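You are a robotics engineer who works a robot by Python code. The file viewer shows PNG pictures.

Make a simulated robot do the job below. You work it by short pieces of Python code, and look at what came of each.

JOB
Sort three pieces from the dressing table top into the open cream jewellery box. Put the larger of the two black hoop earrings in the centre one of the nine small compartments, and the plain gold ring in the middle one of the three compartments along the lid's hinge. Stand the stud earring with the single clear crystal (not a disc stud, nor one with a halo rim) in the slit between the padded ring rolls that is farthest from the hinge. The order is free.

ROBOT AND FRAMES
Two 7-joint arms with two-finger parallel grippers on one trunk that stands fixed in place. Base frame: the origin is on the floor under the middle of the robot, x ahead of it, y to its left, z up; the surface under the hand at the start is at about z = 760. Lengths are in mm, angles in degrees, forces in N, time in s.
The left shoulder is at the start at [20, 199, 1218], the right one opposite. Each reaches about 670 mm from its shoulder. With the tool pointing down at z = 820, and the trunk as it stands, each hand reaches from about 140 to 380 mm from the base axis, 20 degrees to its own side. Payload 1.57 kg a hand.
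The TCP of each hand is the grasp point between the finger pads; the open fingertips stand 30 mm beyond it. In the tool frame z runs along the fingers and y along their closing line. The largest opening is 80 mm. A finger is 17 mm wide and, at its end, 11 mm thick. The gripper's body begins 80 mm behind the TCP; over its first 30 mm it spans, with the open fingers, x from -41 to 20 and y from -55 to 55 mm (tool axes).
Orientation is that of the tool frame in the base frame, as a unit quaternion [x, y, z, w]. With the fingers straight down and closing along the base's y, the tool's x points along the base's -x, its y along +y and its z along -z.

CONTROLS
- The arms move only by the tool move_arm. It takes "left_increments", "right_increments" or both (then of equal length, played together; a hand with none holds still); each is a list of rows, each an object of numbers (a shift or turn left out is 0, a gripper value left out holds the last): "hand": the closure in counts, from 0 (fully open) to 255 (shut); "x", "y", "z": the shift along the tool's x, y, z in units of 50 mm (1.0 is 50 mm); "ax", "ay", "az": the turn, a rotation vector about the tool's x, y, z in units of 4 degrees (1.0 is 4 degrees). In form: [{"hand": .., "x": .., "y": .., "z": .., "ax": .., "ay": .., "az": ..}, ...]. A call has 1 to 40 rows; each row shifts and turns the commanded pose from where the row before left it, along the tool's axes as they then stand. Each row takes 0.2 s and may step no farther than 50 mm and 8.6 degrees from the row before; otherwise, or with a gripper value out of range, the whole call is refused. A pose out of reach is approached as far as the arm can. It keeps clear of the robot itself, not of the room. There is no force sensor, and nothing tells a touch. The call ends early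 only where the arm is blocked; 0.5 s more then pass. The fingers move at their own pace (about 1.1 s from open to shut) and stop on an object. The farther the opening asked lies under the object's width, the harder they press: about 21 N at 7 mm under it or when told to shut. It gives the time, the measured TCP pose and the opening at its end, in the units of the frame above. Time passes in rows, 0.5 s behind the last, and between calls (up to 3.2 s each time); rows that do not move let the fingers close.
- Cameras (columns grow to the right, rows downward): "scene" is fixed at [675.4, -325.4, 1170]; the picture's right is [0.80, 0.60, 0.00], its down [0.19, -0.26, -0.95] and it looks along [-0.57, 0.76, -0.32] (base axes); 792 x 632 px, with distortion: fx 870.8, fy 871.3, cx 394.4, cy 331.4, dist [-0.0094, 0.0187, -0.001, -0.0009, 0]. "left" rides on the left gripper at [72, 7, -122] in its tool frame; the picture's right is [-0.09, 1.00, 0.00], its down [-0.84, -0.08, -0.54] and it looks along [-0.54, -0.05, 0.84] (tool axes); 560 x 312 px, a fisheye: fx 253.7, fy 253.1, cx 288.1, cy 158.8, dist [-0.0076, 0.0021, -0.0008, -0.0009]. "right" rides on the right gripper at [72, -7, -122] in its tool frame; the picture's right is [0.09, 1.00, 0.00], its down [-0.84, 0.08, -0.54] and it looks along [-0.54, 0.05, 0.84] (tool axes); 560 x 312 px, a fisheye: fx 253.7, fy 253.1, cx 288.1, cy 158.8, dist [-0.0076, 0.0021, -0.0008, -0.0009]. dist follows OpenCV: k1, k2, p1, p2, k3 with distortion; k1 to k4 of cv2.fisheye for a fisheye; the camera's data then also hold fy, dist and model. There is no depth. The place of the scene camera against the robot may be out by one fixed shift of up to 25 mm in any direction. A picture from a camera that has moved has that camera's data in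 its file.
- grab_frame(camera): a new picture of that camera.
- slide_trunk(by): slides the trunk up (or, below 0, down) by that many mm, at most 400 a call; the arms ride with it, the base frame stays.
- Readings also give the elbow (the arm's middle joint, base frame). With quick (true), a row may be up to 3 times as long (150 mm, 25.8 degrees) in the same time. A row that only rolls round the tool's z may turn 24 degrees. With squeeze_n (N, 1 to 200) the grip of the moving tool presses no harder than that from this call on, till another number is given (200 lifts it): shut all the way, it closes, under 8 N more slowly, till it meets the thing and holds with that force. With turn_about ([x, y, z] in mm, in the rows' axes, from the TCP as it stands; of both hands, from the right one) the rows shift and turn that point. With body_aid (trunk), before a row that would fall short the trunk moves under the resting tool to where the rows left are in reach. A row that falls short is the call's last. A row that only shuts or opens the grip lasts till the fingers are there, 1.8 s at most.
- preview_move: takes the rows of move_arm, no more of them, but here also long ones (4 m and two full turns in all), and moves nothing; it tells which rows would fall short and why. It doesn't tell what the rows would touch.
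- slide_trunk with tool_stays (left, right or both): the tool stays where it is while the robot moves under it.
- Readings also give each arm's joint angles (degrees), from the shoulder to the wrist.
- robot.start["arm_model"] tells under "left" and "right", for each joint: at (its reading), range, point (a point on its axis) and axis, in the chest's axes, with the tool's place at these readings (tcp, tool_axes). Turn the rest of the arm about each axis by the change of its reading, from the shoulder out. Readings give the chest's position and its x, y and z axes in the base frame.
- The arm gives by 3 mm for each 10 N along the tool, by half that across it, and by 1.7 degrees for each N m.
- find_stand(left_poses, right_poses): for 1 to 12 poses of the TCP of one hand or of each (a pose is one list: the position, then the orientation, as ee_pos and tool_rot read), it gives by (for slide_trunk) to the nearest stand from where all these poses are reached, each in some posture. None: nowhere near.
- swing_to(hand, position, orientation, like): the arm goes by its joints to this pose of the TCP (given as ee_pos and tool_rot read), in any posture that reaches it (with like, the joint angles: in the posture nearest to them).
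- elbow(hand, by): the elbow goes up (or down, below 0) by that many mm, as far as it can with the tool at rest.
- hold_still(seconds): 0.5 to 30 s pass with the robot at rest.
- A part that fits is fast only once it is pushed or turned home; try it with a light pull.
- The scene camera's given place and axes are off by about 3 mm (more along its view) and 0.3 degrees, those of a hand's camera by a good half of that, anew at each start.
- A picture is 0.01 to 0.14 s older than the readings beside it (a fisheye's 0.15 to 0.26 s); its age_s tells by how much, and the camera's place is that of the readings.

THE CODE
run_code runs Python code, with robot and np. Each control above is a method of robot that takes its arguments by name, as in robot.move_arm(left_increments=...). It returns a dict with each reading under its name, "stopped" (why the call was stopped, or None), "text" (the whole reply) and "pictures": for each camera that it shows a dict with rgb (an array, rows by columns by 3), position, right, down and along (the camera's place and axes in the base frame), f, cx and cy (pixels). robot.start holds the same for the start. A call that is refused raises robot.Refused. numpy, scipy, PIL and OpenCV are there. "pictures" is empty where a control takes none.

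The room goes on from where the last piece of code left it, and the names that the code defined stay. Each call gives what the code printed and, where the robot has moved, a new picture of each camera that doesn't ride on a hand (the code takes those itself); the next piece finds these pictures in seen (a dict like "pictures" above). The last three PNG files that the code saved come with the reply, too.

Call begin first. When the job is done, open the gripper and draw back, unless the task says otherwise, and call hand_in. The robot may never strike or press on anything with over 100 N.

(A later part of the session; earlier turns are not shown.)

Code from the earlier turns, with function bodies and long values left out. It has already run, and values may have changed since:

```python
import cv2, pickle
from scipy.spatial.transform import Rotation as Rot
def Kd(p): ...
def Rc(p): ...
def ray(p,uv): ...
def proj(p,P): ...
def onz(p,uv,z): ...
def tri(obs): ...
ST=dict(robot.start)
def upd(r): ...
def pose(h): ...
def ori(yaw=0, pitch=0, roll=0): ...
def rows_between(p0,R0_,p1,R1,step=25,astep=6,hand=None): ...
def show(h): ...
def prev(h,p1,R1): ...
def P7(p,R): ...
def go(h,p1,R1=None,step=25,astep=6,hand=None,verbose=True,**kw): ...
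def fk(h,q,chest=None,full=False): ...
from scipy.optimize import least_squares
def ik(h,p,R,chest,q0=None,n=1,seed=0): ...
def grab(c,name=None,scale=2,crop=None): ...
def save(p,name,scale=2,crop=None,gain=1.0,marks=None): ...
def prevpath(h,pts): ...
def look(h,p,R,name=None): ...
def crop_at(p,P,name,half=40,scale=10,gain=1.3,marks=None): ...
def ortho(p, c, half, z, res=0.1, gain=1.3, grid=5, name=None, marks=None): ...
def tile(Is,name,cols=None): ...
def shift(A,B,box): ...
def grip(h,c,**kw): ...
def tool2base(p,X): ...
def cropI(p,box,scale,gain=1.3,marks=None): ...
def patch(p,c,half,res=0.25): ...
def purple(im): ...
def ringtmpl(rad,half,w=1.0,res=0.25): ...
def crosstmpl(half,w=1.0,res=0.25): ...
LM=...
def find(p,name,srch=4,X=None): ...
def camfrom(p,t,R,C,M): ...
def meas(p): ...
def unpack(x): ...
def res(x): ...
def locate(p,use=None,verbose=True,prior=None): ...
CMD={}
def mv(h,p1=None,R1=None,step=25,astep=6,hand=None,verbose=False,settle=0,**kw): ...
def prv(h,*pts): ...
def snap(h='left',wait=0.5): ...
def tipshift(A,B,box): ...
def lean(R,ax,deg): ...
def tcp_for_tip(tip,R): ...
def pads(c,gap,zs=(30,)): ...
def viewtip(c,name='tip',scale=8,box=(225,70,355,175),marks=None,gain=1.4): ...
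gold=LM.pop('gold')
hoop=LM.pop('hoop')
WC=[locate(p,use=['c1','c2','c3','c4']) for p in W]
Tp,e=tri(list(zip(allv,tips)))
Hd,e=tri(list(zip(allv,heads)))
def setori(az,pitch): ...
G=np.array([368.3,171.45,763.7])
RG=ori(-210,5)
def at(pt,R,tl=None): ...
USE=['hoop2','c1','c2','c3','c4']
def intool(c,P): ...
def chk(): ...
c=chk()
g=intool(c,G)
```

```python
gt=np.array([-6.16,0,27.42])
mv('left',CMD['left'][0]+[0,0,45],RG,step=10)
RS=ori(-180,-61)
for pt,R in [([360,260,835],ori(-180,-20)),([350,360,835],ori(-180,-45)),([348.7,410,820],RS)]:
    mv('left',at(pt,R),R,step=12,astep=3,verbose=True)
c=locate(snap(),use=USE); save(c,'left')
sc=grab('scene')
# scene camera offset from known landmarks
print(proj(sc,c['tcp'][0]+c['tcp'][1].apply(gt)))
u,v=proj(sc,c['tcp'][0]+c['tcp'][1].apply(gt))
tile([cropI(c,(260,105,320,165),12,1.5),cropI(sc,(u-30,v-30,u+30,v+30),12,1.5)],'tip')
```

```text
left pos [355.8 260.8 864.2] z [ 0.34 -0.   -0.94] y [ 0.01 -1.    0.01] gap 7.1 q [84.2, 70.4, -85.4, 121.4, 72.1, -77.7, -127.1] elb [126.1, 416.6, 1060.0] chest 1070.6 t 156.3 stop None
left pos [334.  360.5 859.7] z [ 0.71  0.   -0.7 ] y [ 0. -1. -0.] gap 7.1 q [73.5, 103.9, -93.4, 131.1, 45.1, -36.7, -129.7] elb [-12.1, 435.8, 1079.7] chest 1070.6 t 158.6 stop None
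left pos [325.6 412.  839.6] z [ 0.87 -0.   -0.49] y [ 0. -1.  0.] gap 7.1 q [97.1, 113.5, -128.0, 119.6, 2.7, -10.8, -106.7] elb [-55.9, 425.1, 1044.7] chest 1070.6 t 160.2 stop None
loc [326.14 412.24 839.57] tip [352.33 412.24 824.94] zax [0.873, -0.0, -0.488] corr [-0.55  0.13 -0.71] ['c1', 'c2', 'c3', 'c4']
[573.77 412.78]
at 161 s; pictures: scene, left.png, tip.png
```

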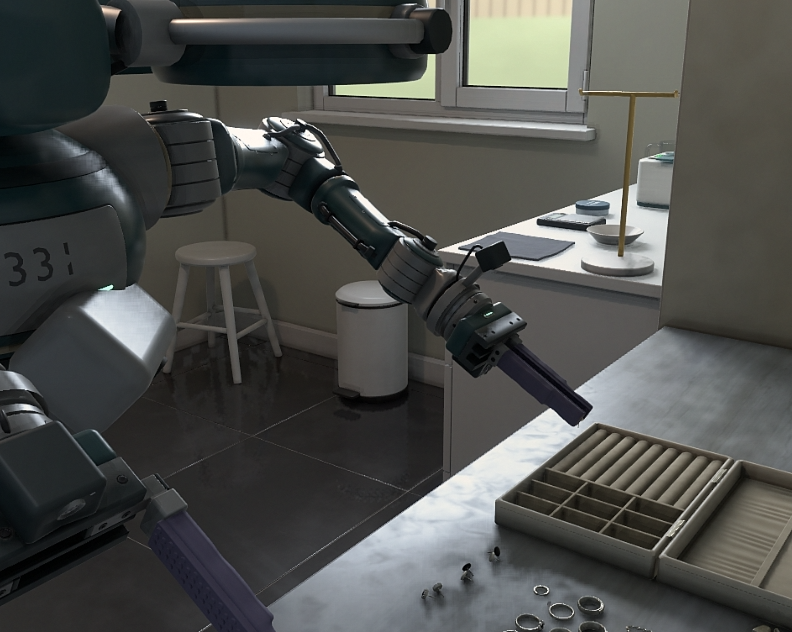

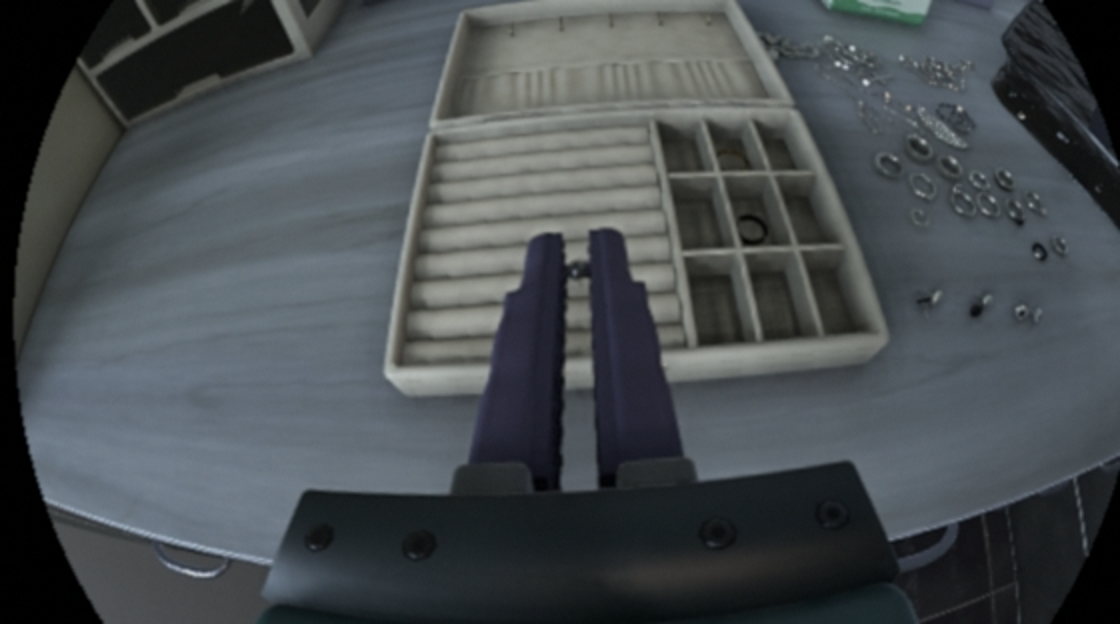

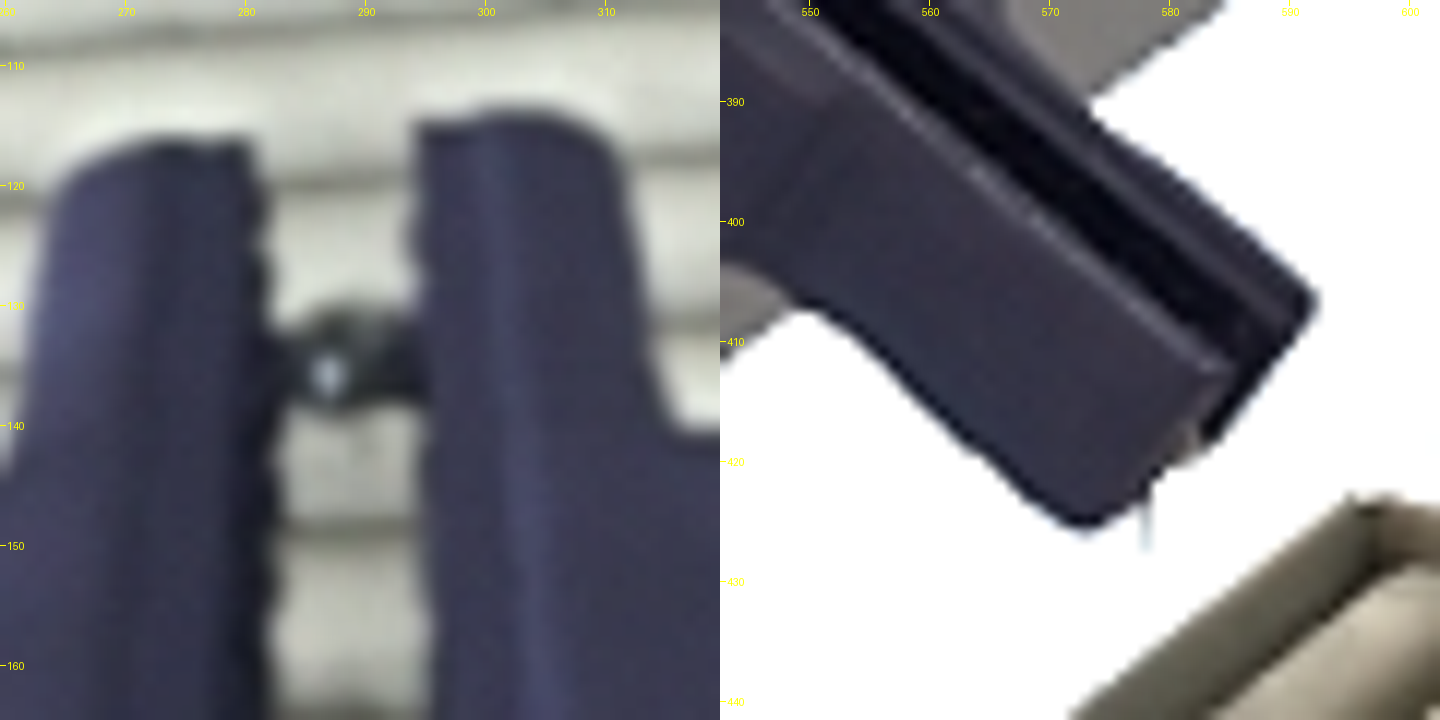

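```python
tt=gt+RG.inv().apply(Tp-G); print('post tip in tool',tt)
# scene camera: refine on the box crossings
sc0=dict(sc); sc0['position']=np.array(sc['position'])+[-5.6,-0.7,5.2]
def patchS(p,c,half,res=0.25):
    xs=np.arange(-half,half+res/2,res)
    X_,Y_=np.meshgrid(xs+c[0],xs+c[1],indexing='ij')
    uv=proj(p,np.c_[X_.ravel(),Y_.ravel(),np.full(X_.size,c[2])]).astype(np.float32).reshape(X_.shape+(2,))
    return cv2.remap(p['rgb'],uv[...,0],uv[...,1],cv2.INTER_CUBIC).astype(np.float32)
ob=[]
for n in ('c1','c2','c3','c4'):
    g_=patchS(sc0,LM[n][0],13).mean(2); f=g_-cv2.GaussianBlur(g_,(0,0),10)
    m=cv2.matchTemplate(f,crosstmpl(7),cv2.TM_CCOEFF_NORMED); i,j=np.unravel_index(m.argmax(),m.shape)
    Q=LM[n][0]+[i*.25-6,j*.25-6,0]; ob.append((LM[n][0],proj(sc0,Q))); print(n,Q-LM[n][0],m.max())
ob+=[(gold[0]+[0,0,.3],np.array([484.7,495.0])),(np.array([310.06,229.91,761.1]),np.array([444.7,541.2])),(hoop[0]+[0,0,.6],np.array([552,578.7])),(Hd,np.array([465.8,596.0]))]
def scam(x,p=sc0):
    q=dict(p); q['position']=np.array(sc0['position'])+x[:3]; A=Rot.from_rotvec(np.radians(x[3:])).as_matrix()@Rc(sc0); q['right'],q['down'],q['along']=A.T; return q
sx_=least_squares(lambda x:np.concatenate([x[:3]/10,x[3:]/0.3]+[(proj(scam(x),P)-uv)/0.3 for P,uv in ob]),np.zeros(6))
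XS=sx_.x; print(XS,(sx_.fun[6:]*.3).round(1))
def sgrab(): return scam(XS,grab('scene'))
t,R=c['tcp']; print('pred tip px',proj(scam(XS),t+R.apply(tt)),'seen (578.0,427.3)', t+R.apply(tt))
print(tri([(scam(XS),(578.0,427.2)),(c,(289.7,142.6))]))
RS=ori(-180,-58)
mv('left',at([349.0,410,800],RS,tt),RS,step=5,astep=1,verbose=True)
mv('left',at([349.0,410,787],RS,tt),RS,step=3,verbose=True)
def chk2(name='tip'):
    c=locate(snap(),use=USE,verbose=False); t,R=c['tcp']; sc=sgrab()
    tp=t+R.apply(tt); print('post tip',tp,'cmd',CMD['left'][0]+CMD['left'][1].apply(tt),'corner',t+R.apply([-8.2,0,30]),'gap',ST['left_finger_gap'],'box',shift(S4,sc,(640,510,700,580)))
    A=cropI(c,(260,105,320,165),12,1.4,proj(c,np.array([tp]+[[349,y,773] for y in (385,392,428,435)])))
    u,v=proj(sc,[349,410,785])
    B=cropI(sc,(u-30,v-30,u+30,v+30),12,1.6,proj(sc,np.array([tp])))
    tile([A,B],name); return c,sc
S4=sgrab()
c,sc=chk2()
```

```text
post tip in tool [-13.39  -0.27  31.55]
c1 [ 0.25 -1.25  0.  ] 0.8901209
c2 [ 0.  -1.5  0. ] 0.8847516
c3 [-0.5 -1.   0. ] 0.8903774
c4 [-0.5 -1.   0. ] 0.8778704
[ 0.9  -3.01  5.7  -0.25  0.06 -0.16] [-0.2 -0.1 -0.  -0.2  0.1  0.  -0.1 -0.   0.3  0.  -0.3  0.2  0.2  0.5  0.1 -0.5]
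pred tip px [577.53 427.05] seen (578.0,427.3) [347.15 412.47 812.49]
(array([347.46, 412.54, 812.29]), [array([-0.2,  0.1]), array([-0.2, -0.2])])
left pos [328.  409.6 829.3] z [ 0.85 -0.   -0.53] y [-0. -1.  0.] gap 7.1 q [93.3, 110.4, -126.0, 118.8, 5.0, -12.3, -106.6] elb [-44.5, 431.1, 1049.9] chest 1070.6 t 161.7 stop None
left pos [328.6 408.2 816.3] z [ 0.85 -0.   -0.53] y [-0. -1.  0.] gap 7.1 q [100.4, 110.1, -134.1, 116.8, 0.6, -12.1, -104.3] elb [-42.0, 430.7, 1042.1] chest 1070.6 t 163.0 stop None
post tip [348.3  410.66 788.25] cmd [349. 410. 787.] corner [349.73 410.39 793.48] gap 7.1 box [ 0. -0.]
at 163 s; pictures: scene, tip.png
```

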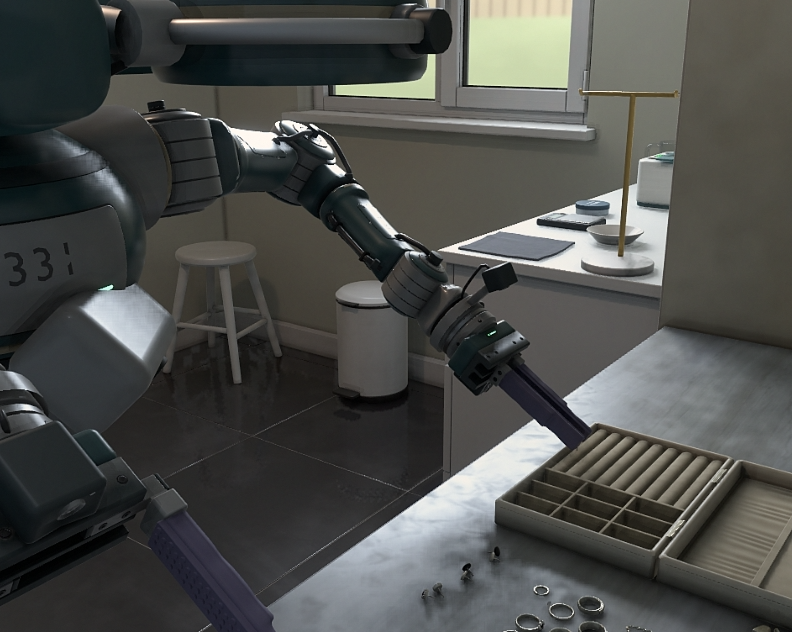

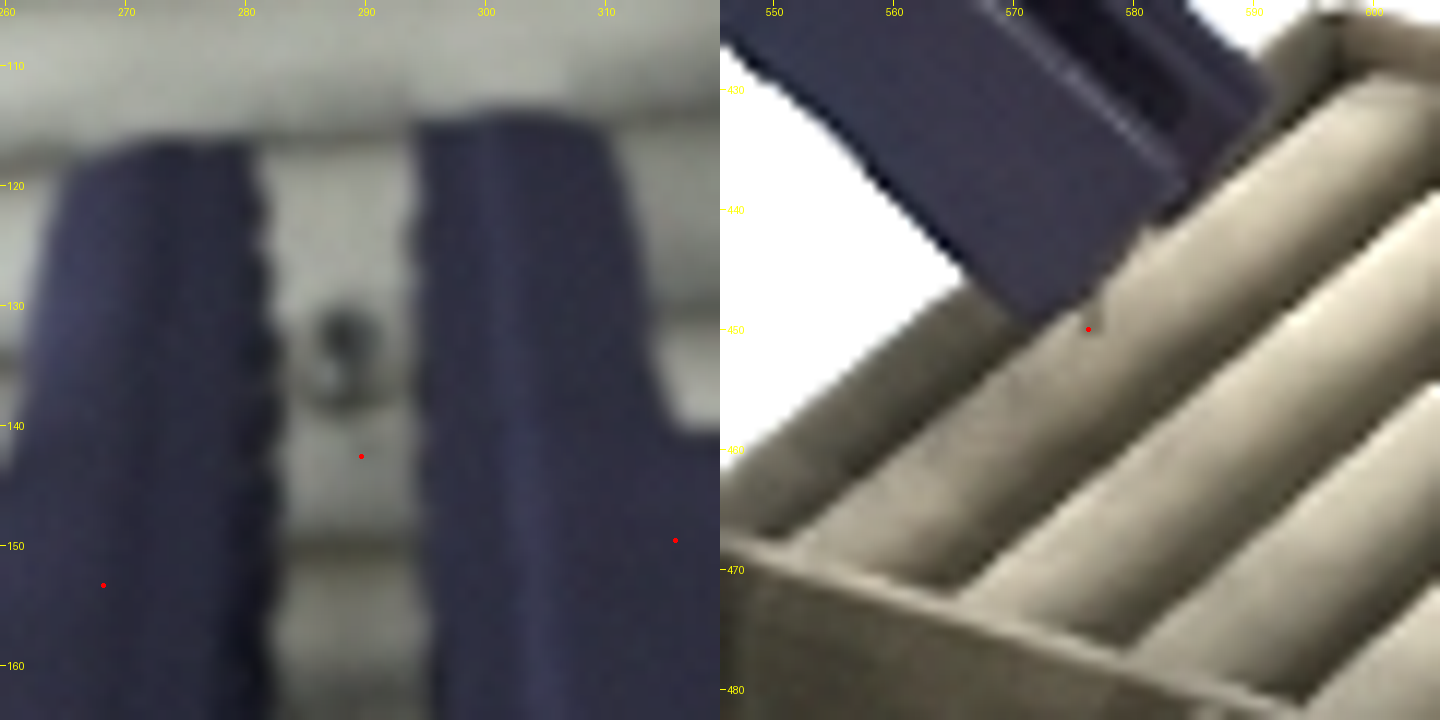

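```python
def tangent(cam,uv,xc,r):
    v=ray(cam,uv); o=np.array(cam['position']); d=np.array([v[0],v[2]]);d/=np.linalg.norm(d)
    n=np.array([-d[1],d[0]]); n*=np.sign(n[1])
    # (o-c).n=r
    return o[2]-(r-(o[0]-xc)*n[0])/n[1]
for r_ in (7.65,7.2):
    print(r_,[round(tangent(sc,uv,xc,r_),1) for uv,xc in [((566,471.7),356.6),((605,438.5),356.6),((580,476.5),371.9),((605,454.5),371.9)]],
      [round(tangent(c,uv,xc,r_),1) for uv,xc in [((288,150.8),341.3),((288,116.3),371.9)]])
print(c['position'])
# brightness profile across the rolls, from the view straight above the slit
cc=WC[3]; xs=np.arange(328,385,0.5)
for z in (773,):
    prof=[cv2.remap(cc['rgb'].mean(2).astype(np.float32),*[a.astype(np.float32).reshape(1,-1) for a in proj(cc,np.c_[np.full(30,x),np.linspace(378,402,30),np.full(30,z)]).T],cv2.INTER_CUBIC).mean() for x in xs]
    print(cc['position'],[(float(x),int(p)) for x,p in zip(xs,prof)])
```

```text
7.65 [np.float64(771.1), np.float64(770.6), np.float64(771.1), np.float64(770.6)] [np.float64(772.8), np.float64(773.1)]
7.2 [np.float64(771.9), np.float64(771.3), np.float64(771.8), np.float64(771.3)] [np.float64(773.8), np.float64(773.9)]
[263.18 404.03 942.62]
[343.1  329.11 958.69] [(328.0, 137), (328.5, 142), (329.0, 141), (329.5, 136), (330.0, 127), (330.5, 117), (331.0, 105), (331.5, 92), (332.0, 78), (332.5, 65), (333.0, 56), (333.5, 50), (334.0, 46), (334.5, 44), (335.0, 42), (335.5, 42), (336.0, 43), (336.5, 47), (337.0, 53), (337.5, 62), (338.0, 73), (338.5, 85), (339.0, 96), (339.5, 105), (340.0, 110), (340.5, 111), (341.0, 111), (341.5, 109), (342.0, 107), (342.5, 104), (343.0, 101), (343.5, 98), (344.0, 94), (344.5, 90), (345.0, 85), (345.5, 78), (346.0, 71), (346.5, 63), (347.0, 56), (347.5, 48), (348.0, 41), (348.5, 39), (349.0, 48), (349.5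, 64), (350.0, 83), (350.5, 98), (351.0, 109), (351.5, 115), (352.0, 119), (352.5, 121), (353.0, 122), (353.5, 124), (354.0, 125), (354.5, 126), (355.0, 127), (355.5, 126), (356.0, 126), (356.5, 124), (357.0, 123), (357.5, 120), (358.0, 117), (358.5, 113), (359.0, 108), (359.5, 104), (360.0, 99), (360.5, 93), (361.0, 86), (361.5, 79), (362.0, 71), (362.5, 63), (363.0, 54), (363.5, 46), (364.0, 43), (364.5, 48), (365.0, 60), (365.5, 74), (366.0, 89), (366.5, 102), (367.0, 112), (367.5, 119), (368.0, 123), (368.5, 125), (369.0, 127), (369.5, 129), (370.0, 130), (370.5, 131), (371.0, 131), (371.5, 130), (372.0, 129), (372.5, 127), (373.0, 124), (373.5, 121), (374.0, 116), (374.5, 111), (375.0, 106), (375.5, 102), (376.0, 97), (376.5, 91), (377.0, 85), (377.5, 77), (378.0, 68), (378.5, 59), (379.0, 51), (379.5, 46), (380.0, 48), (380.5, 56), (381.0, 67), (381.5, 80), (382.0, 92), (382.5, 103), (383.0, 112), (383.5, 118), (384.0, 121), (384.5, 124)]
at 163 s; pictures: none, as the robot has not moved
```

```python
def tipto(x,y,z,step=2): mv('left',at([x,y,z],RS,tt),RS,step=step)
tipto(349.0,410,781); c,sc=chk2('tip1')
tp=c['tcp'][0]+c['tcp'][1].apply(tt); xc=349.0+0.7*(348.3-tp[0])
tipto(xc,410,776.5); c,sc=chk2('tip2'); show('left')
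```

```text
post tip [347.99 411.43 781.62] cmd [349. 410. 781.] corner [349.43 411.17 786.85] gap 7.1 box [ 0. -0.]
post tip [348.22 411.26 777.63] cmd [349.22 410.   776.5 ] corner [349.66 411.   782.86] gap 7.1 box [ 0.01 -0.01]
left pos [328.5 410.6 805.6] z [ 0.85 -0.   -0.53] y [-0. -1.  0.] gap 7.1 q [106.1, 110.3, -140.4, 115.0, -2.5, -11.6, -102.9] elb [-39.4, 429.2, 1033.8] chest 1070.6 t 166.2 stop None
at 166 s; pictures: scene, tip1.png, tip2.png
```

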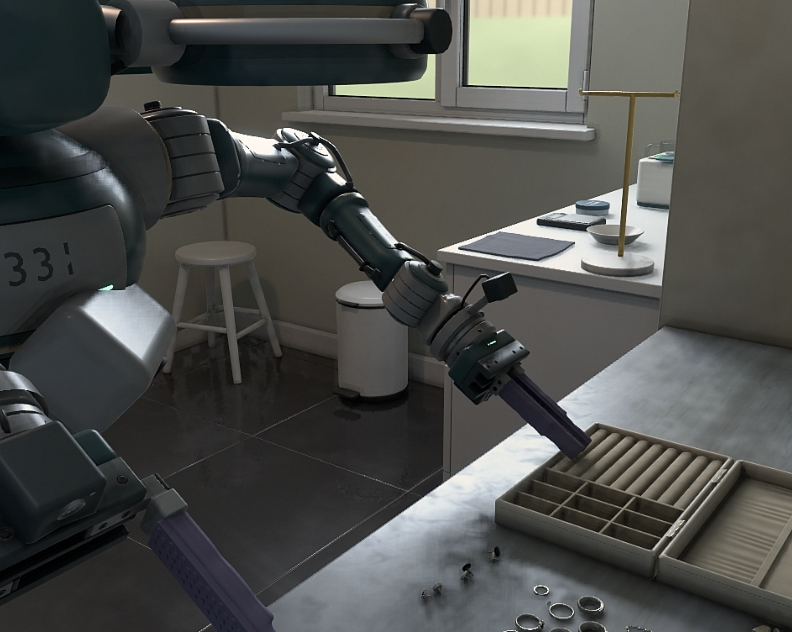

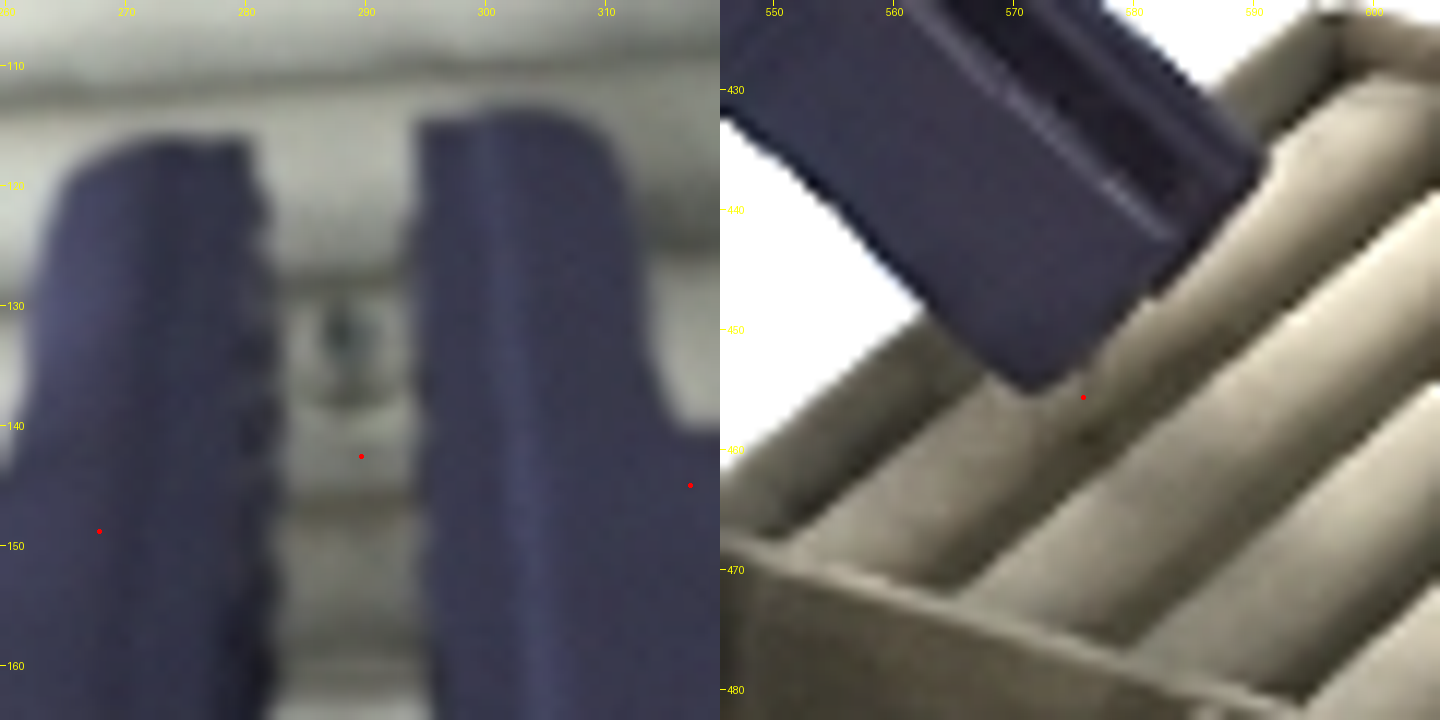

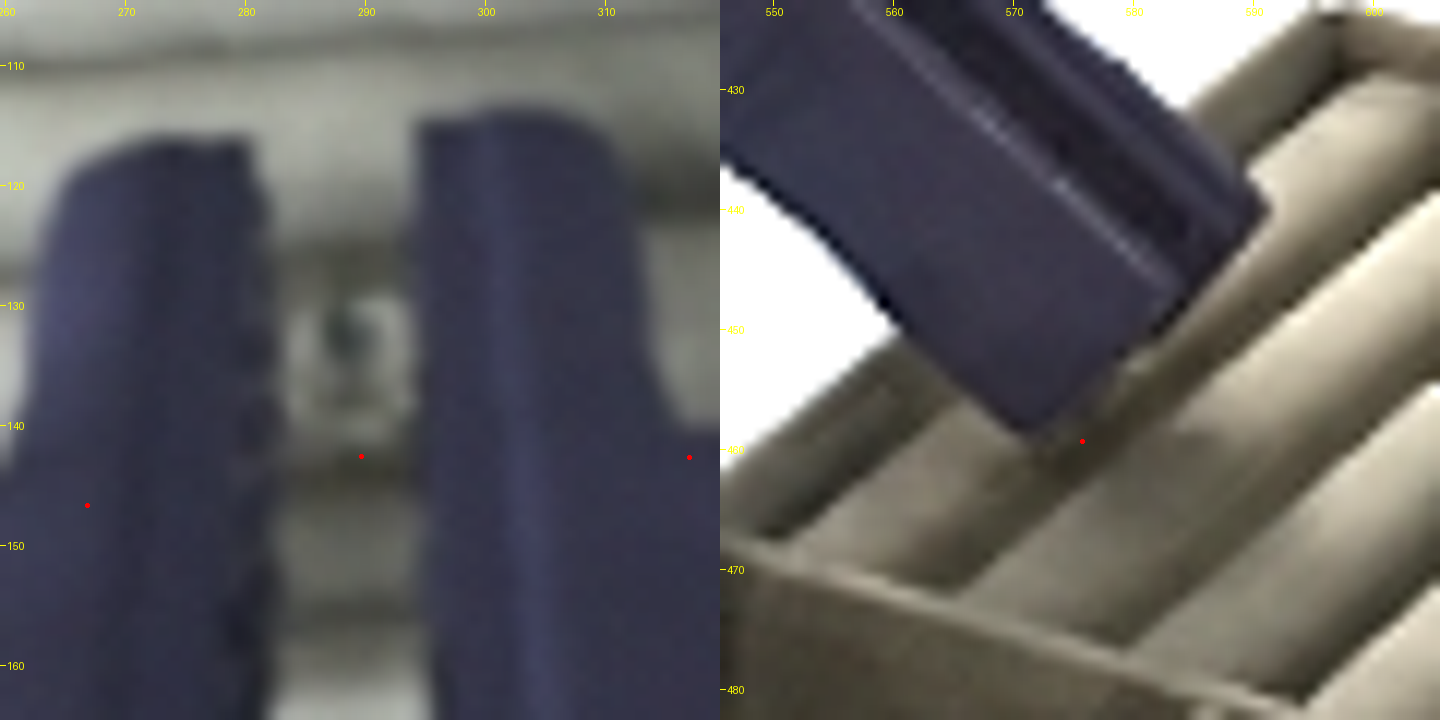

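```python
tipto(xc,410,773.7,1.5); c,sc=chk2('tip1'); 
tp=c['tcp'][0]+c['tcp'][1].apply(tt)
if abs(tp[0]-348.4)<0.9:
    tipto(xc,410,771.5,1.2); c,sc=chk2('tip2'); show('left')
```

```text
post tip [348.32 411.02 775.53] cmd [349.22 410.   773.7 ] corner [349.76 410.76 780.76] gap 7.1 box [ 0.01 -0.  ]
post tip [348.6  411.15 772.94] cmd [349.22 410.   771.5 ] corner [350.04 410.89 778.16] gap 7.1 box [ 0. -0.]
left pos [329.4 410.2 802.4] z [ 0.85 -0.   -0.53] y [-0. -1.  0.] gap 7.1 q [108.8, 110.4, -143.4, 114.1, -3.8, -11.4, -102.4] elb [-37.1, 428.1, 1028.6] chest 1070.6 t 168.6 stop None
at 169 s; pictures: scene, tip1.png, tip2.png
```

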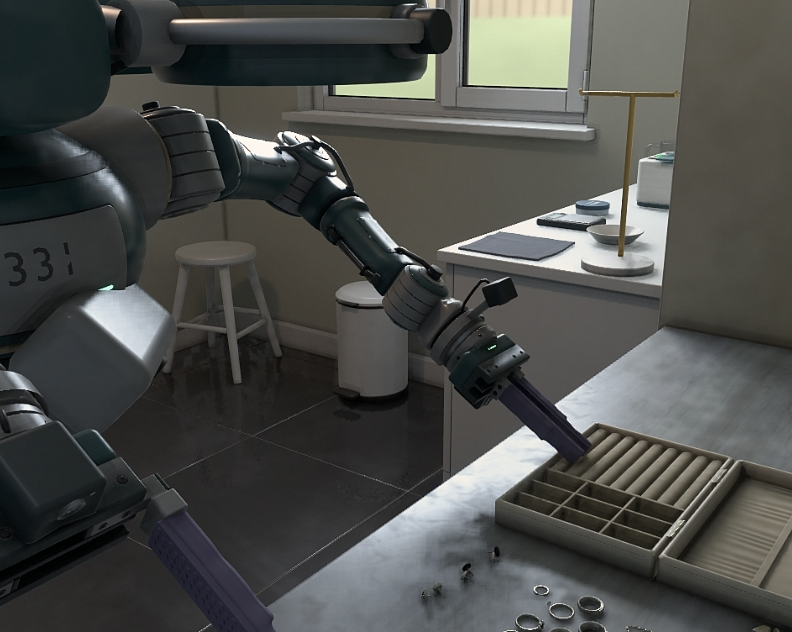

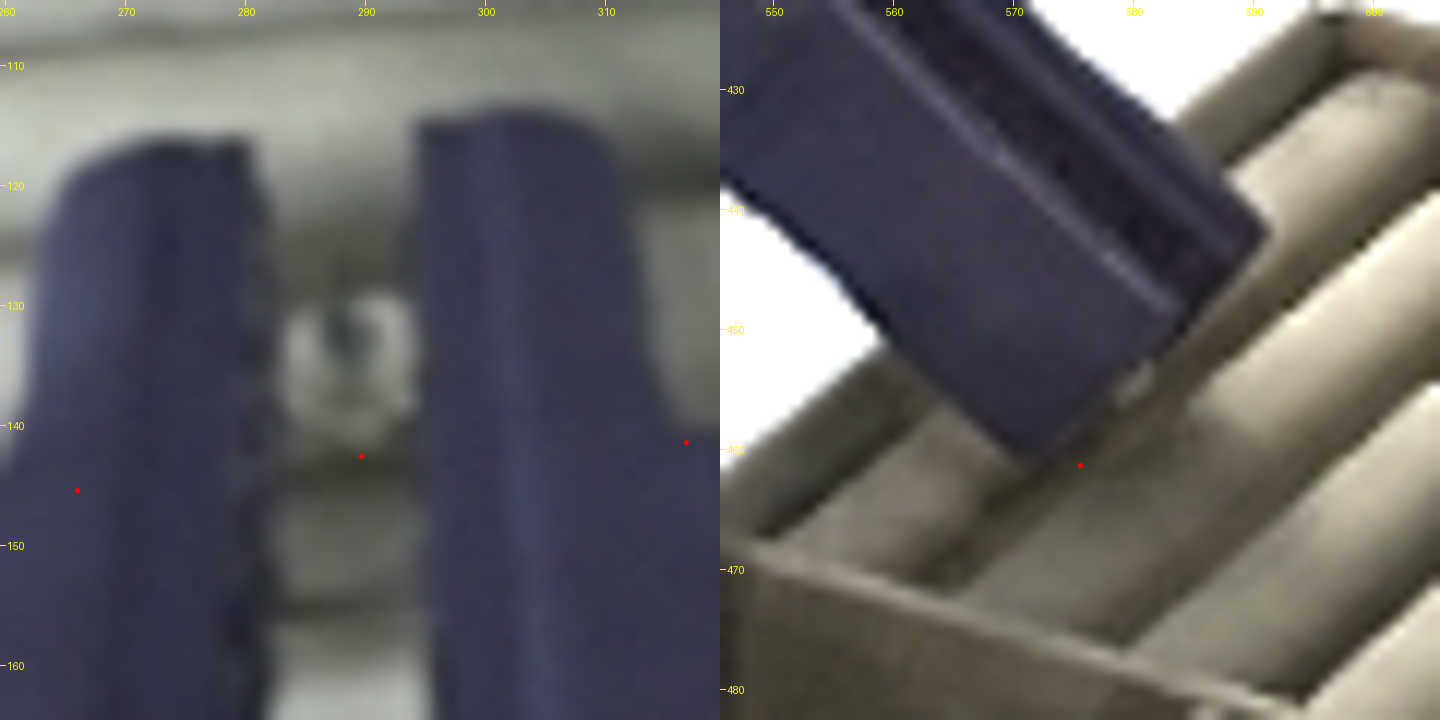

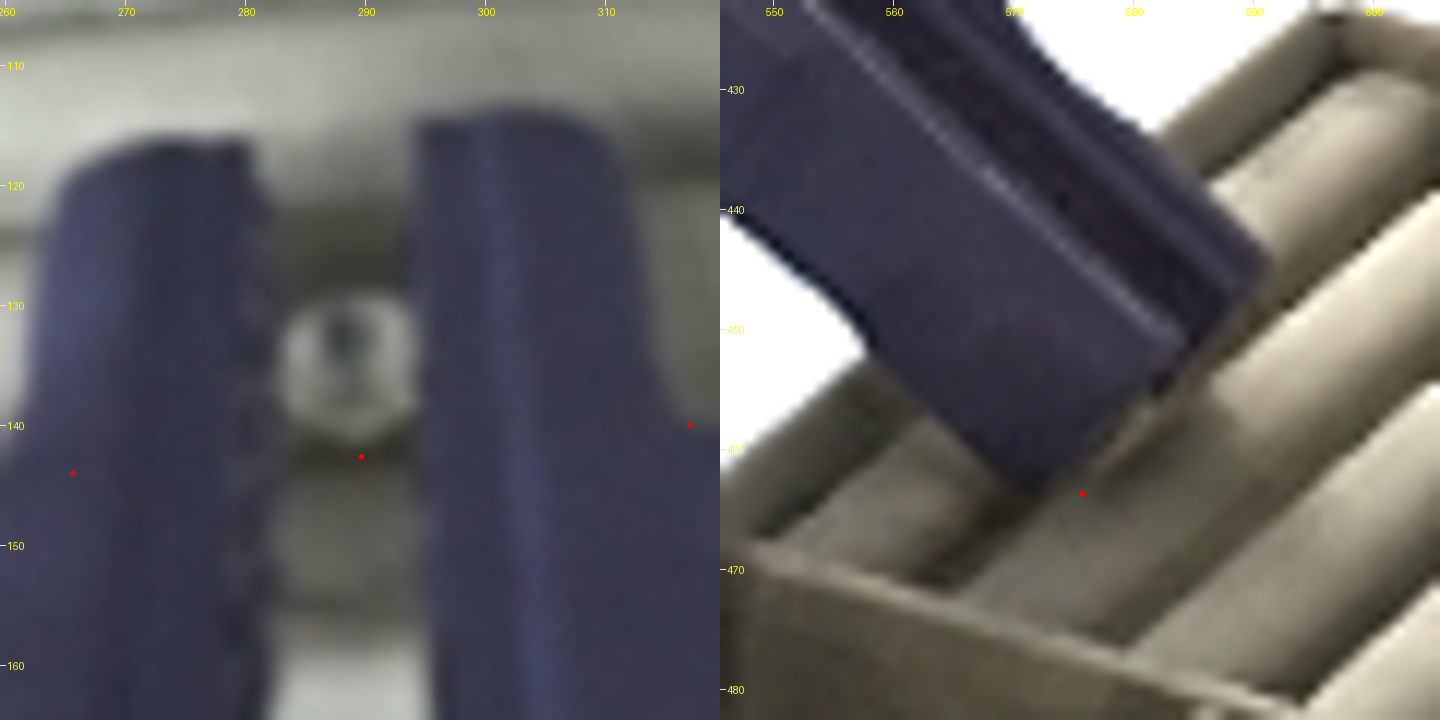

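```python
last=772.94
for k,z in enumerate((769.8,768.3,767.0)):
    tipto(xc-0.2,410,z,1.0); c,sc=chk2('tip%d'%(k+1))
    tp=c['tcp'][0]+c['tcp'][1].apply(tt)
    if tp[2]-z>2.6 or abs(tp[0]-348.5)>1.0: break
show('left')
```

```text
post tip [347.49 411.4  771.76] cmd [349.02 410.   769.8 ] corner [348.92 411.13 776.99] gap 7.1 box [ 0. -0.]
left pos [328.1 411.5 800. ] z [ 0.85 -0.   -0.53] y [-0. -1.  0.] gap 7.1 q [109.2, 110.7, -143.9, 114.0, -4.3, -11.2, -102.3] elb [-41.4, 427.9, 1028.8] chest 1070.6 t 169.9 stop None
at 170 s; pictures: scene, tip1.png
```

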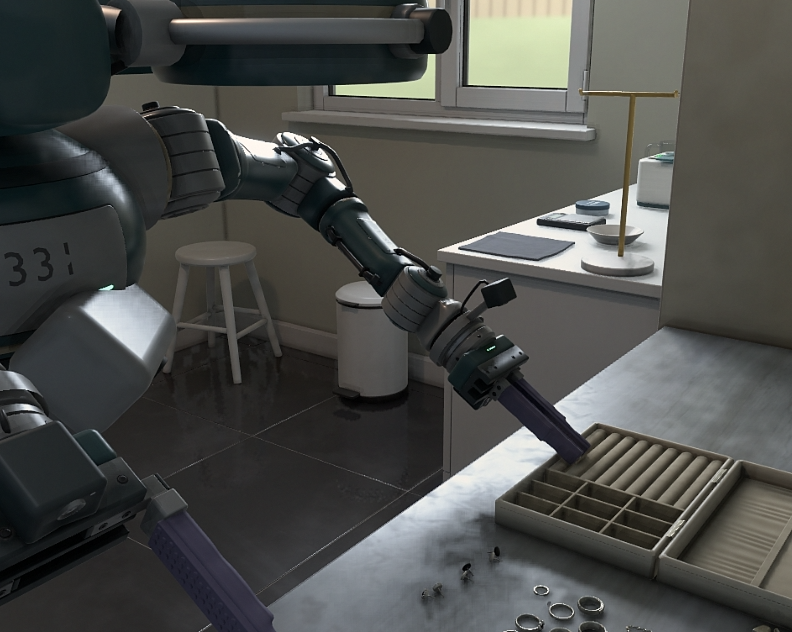

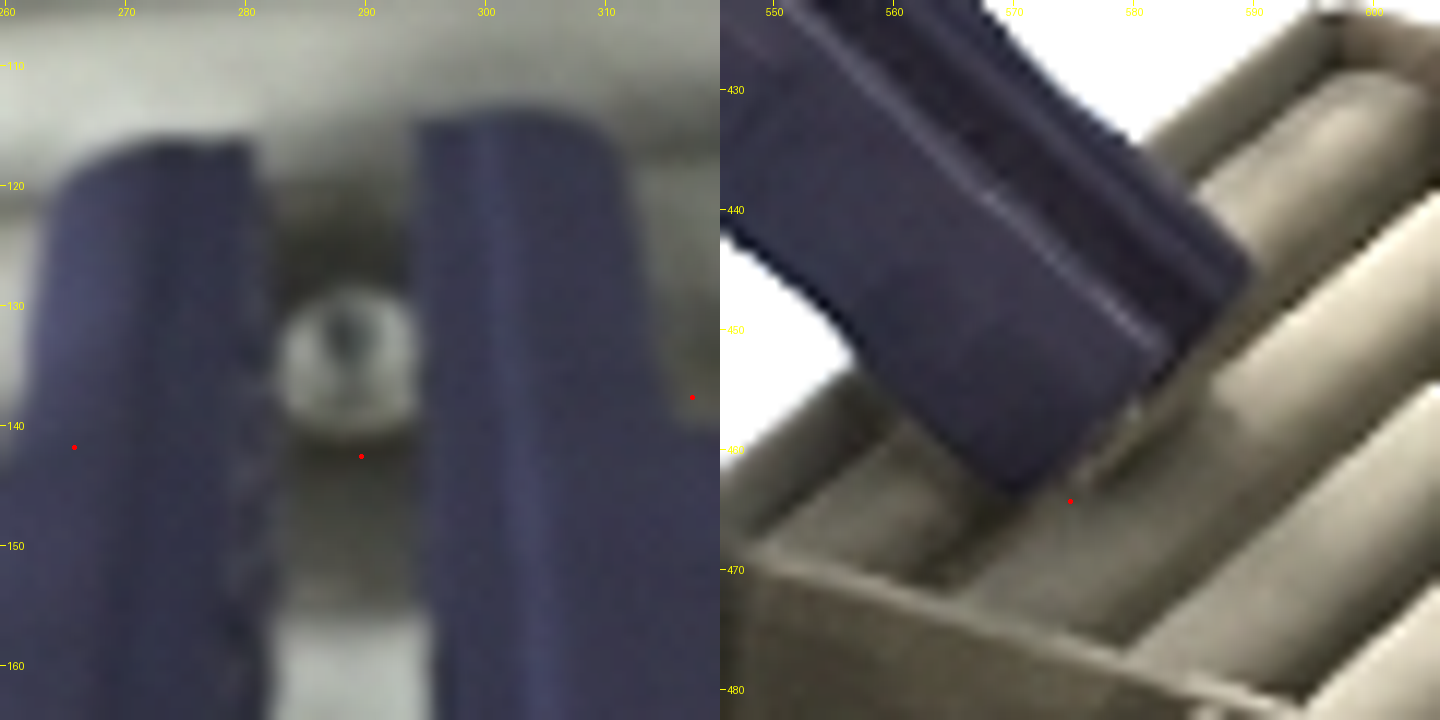

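```python
tipto(xc+0.4,410,768.3,1.0); c,sc=chk2('tip1'); show('left')
```

```text
post tip [349.45 411.4  770.34] cmd [349.62 410.   768.3 ] corner [350.88 411.13 775.57] gap 7.1 box [-0.04 -0.01]
left pos [328.9 410.4 798.9] z [ 0.85 -0.   -0.53] y [-0. -1.  0.] gap 7.1 q [110.5, 110.4, -145.2, 113.6, -4.7, -11.3, -102.0] elb [-38.5, 429.5, 1026.8] chest 1070.6 t 171.0 stop None
at 171 s; pictures: scene, tip1.png
```

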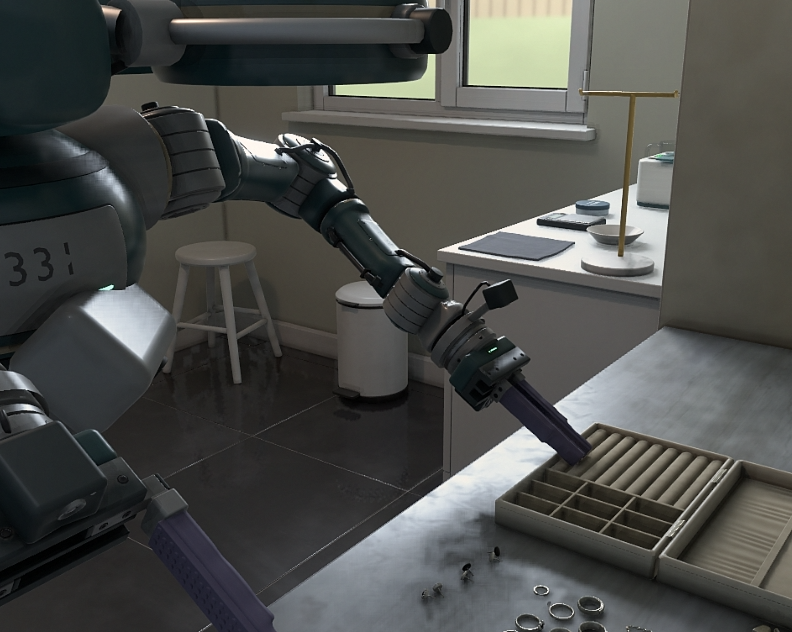

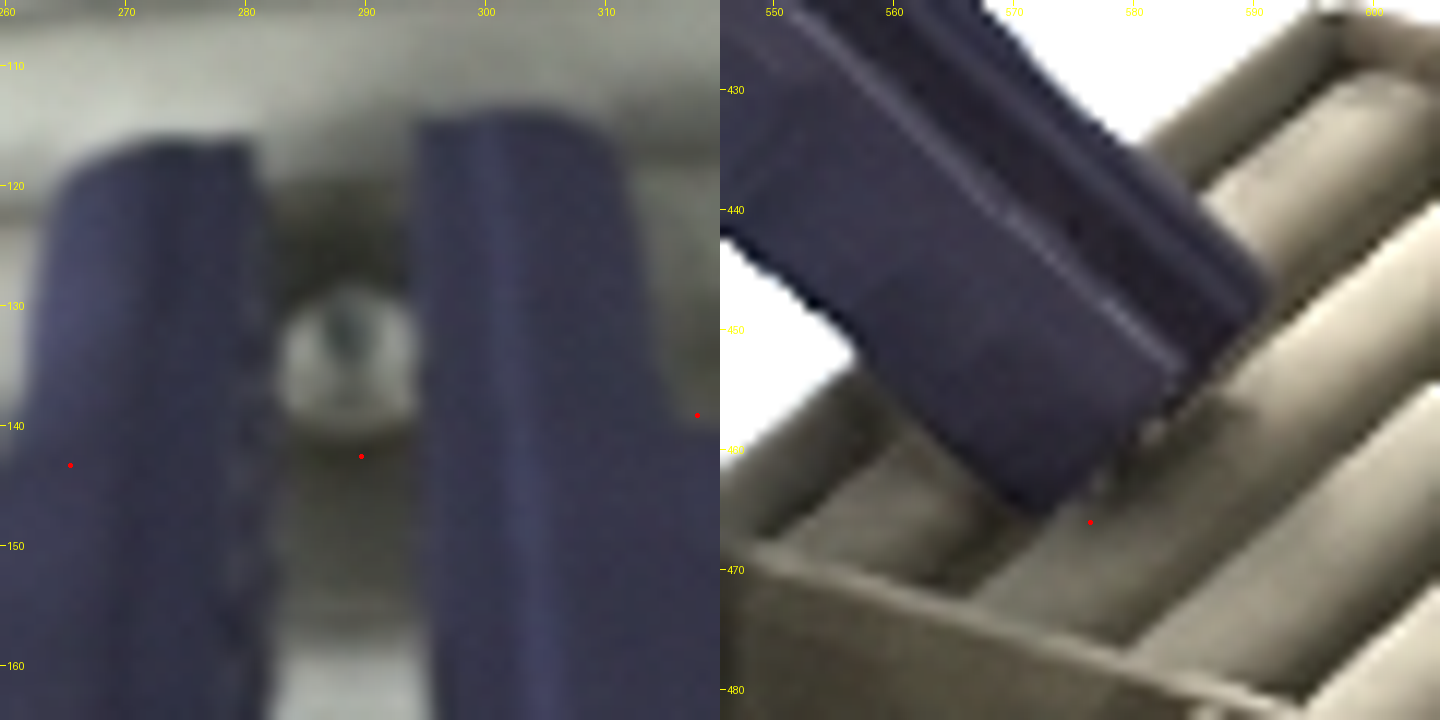

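```python
tipto(xc+0.0,410,767.0,1.0); c,sc=chk2('tip1'); show('left')
for bx in [(590,430,615,455),(600,445,625,470),(620,450,650,480)]: print(bx,shift(S4,sc,bx))
```

```text
post tip [349.81 411.26 769.99] cmd [349.22 410.   767.  ] corner [351.2  410.99 775.23] gap 7.1 box [-0.03  0.02]
left pos [330.4 409.2 798.7] z [ 0.85  0.   -0.52] y [ 0. -1.  0.] gap 7.1 q [110.4, 109.1, -147.3, 112.6, -19.0, -11.5, -87.4] elb [-33.5, 432.2, 1032.0] chest 1074.2 t 172.3 stop None
(590, 430, 615, 455) [0.18 0.72]
(600, 445, 625, 470) [ 0.12 -0.02]
(620, 450, 650, 480) [-0.01  0.03]
at 172 s; pictures: scene, tip1.png
```

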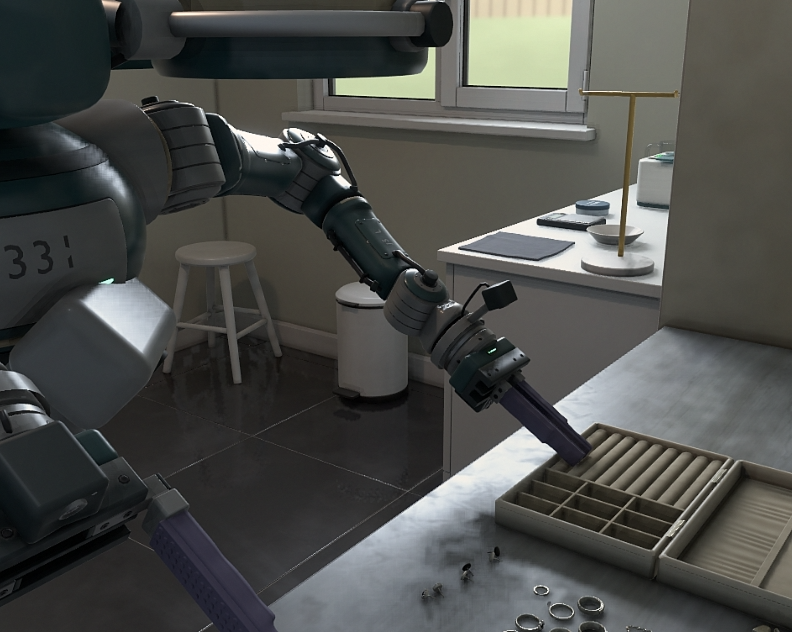

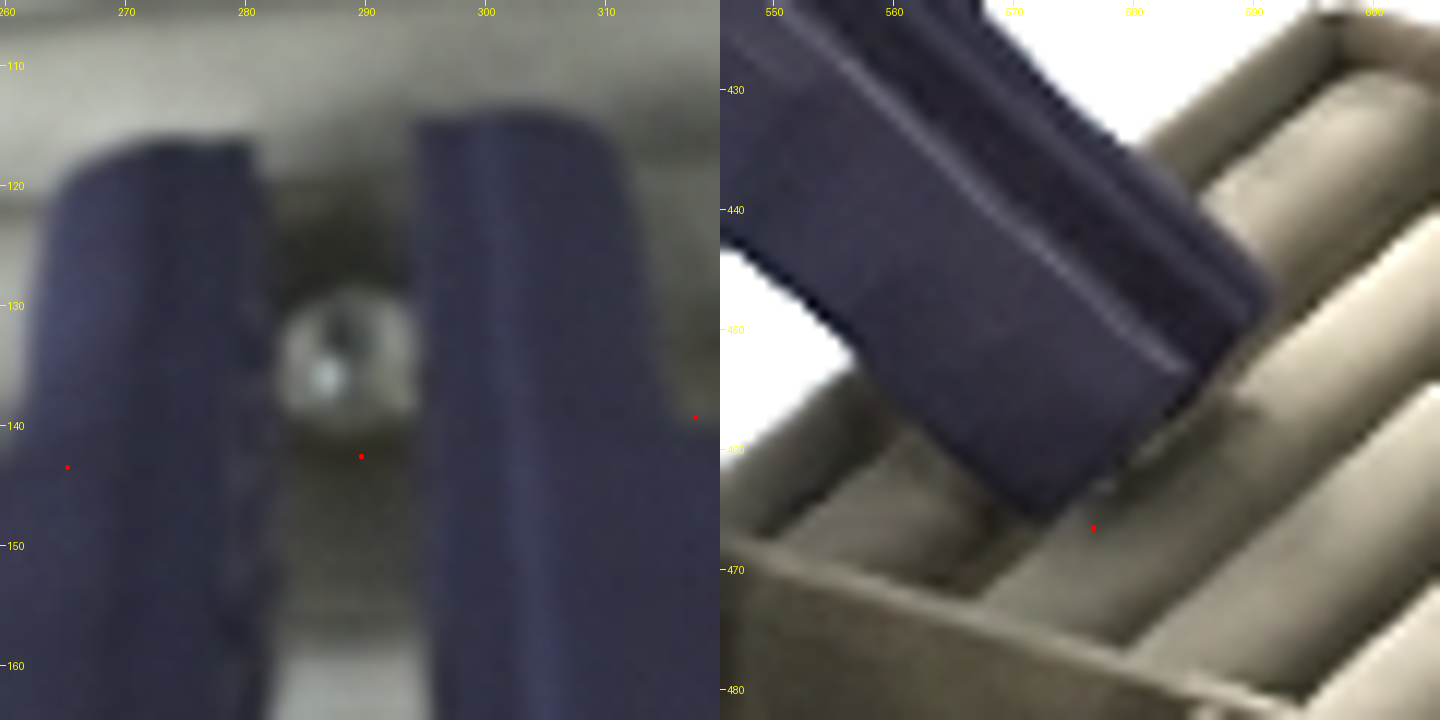

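```python
tipto(xc-0.4,410,768.7,1.0); c,sc=chk2('tip1'); 
print(shift(S4,sc,(590,430,615,455)))
tp=c['tcp'][0]+c['tcp'][1].apply(tt)
if tp[2]<771 and abs(tp[0]-348.8)<1.0:
    grip('left',220); c,sc=chk2('tip2'); print(shift(S4,sc,(590,430,615,455)))
show('left')
```

```text
post tip [348.22 411.58 770.55] cmd [348.82 410.   768.7 ] corner [349.64 411.31 775.78] gap 7.1 box [-0.03  0.01]
[-0.59  0.68]
count 220 gap 10.4
post tip [348.46 411.21 770.54] cmd [348.82 410.   768.7 ] corner [349.86 410.95 775.78] gap 10.4 box [-0.    0.03]
[-0.28  0.08]
left pos [328.4 410.8 799.7] z [ 0.85 -0.   -0.52] y [-0. -1.  0.] gap 10.4 q [109.6, 109.2, -146.5, 112.8, -18.8, -11.4, -87.5] elb [-31.7, 433.9, 1035.1] chest 1074.2 t 175.2 stop None
at 176 s; pictures: scene, tip1.png, tip2.png
```

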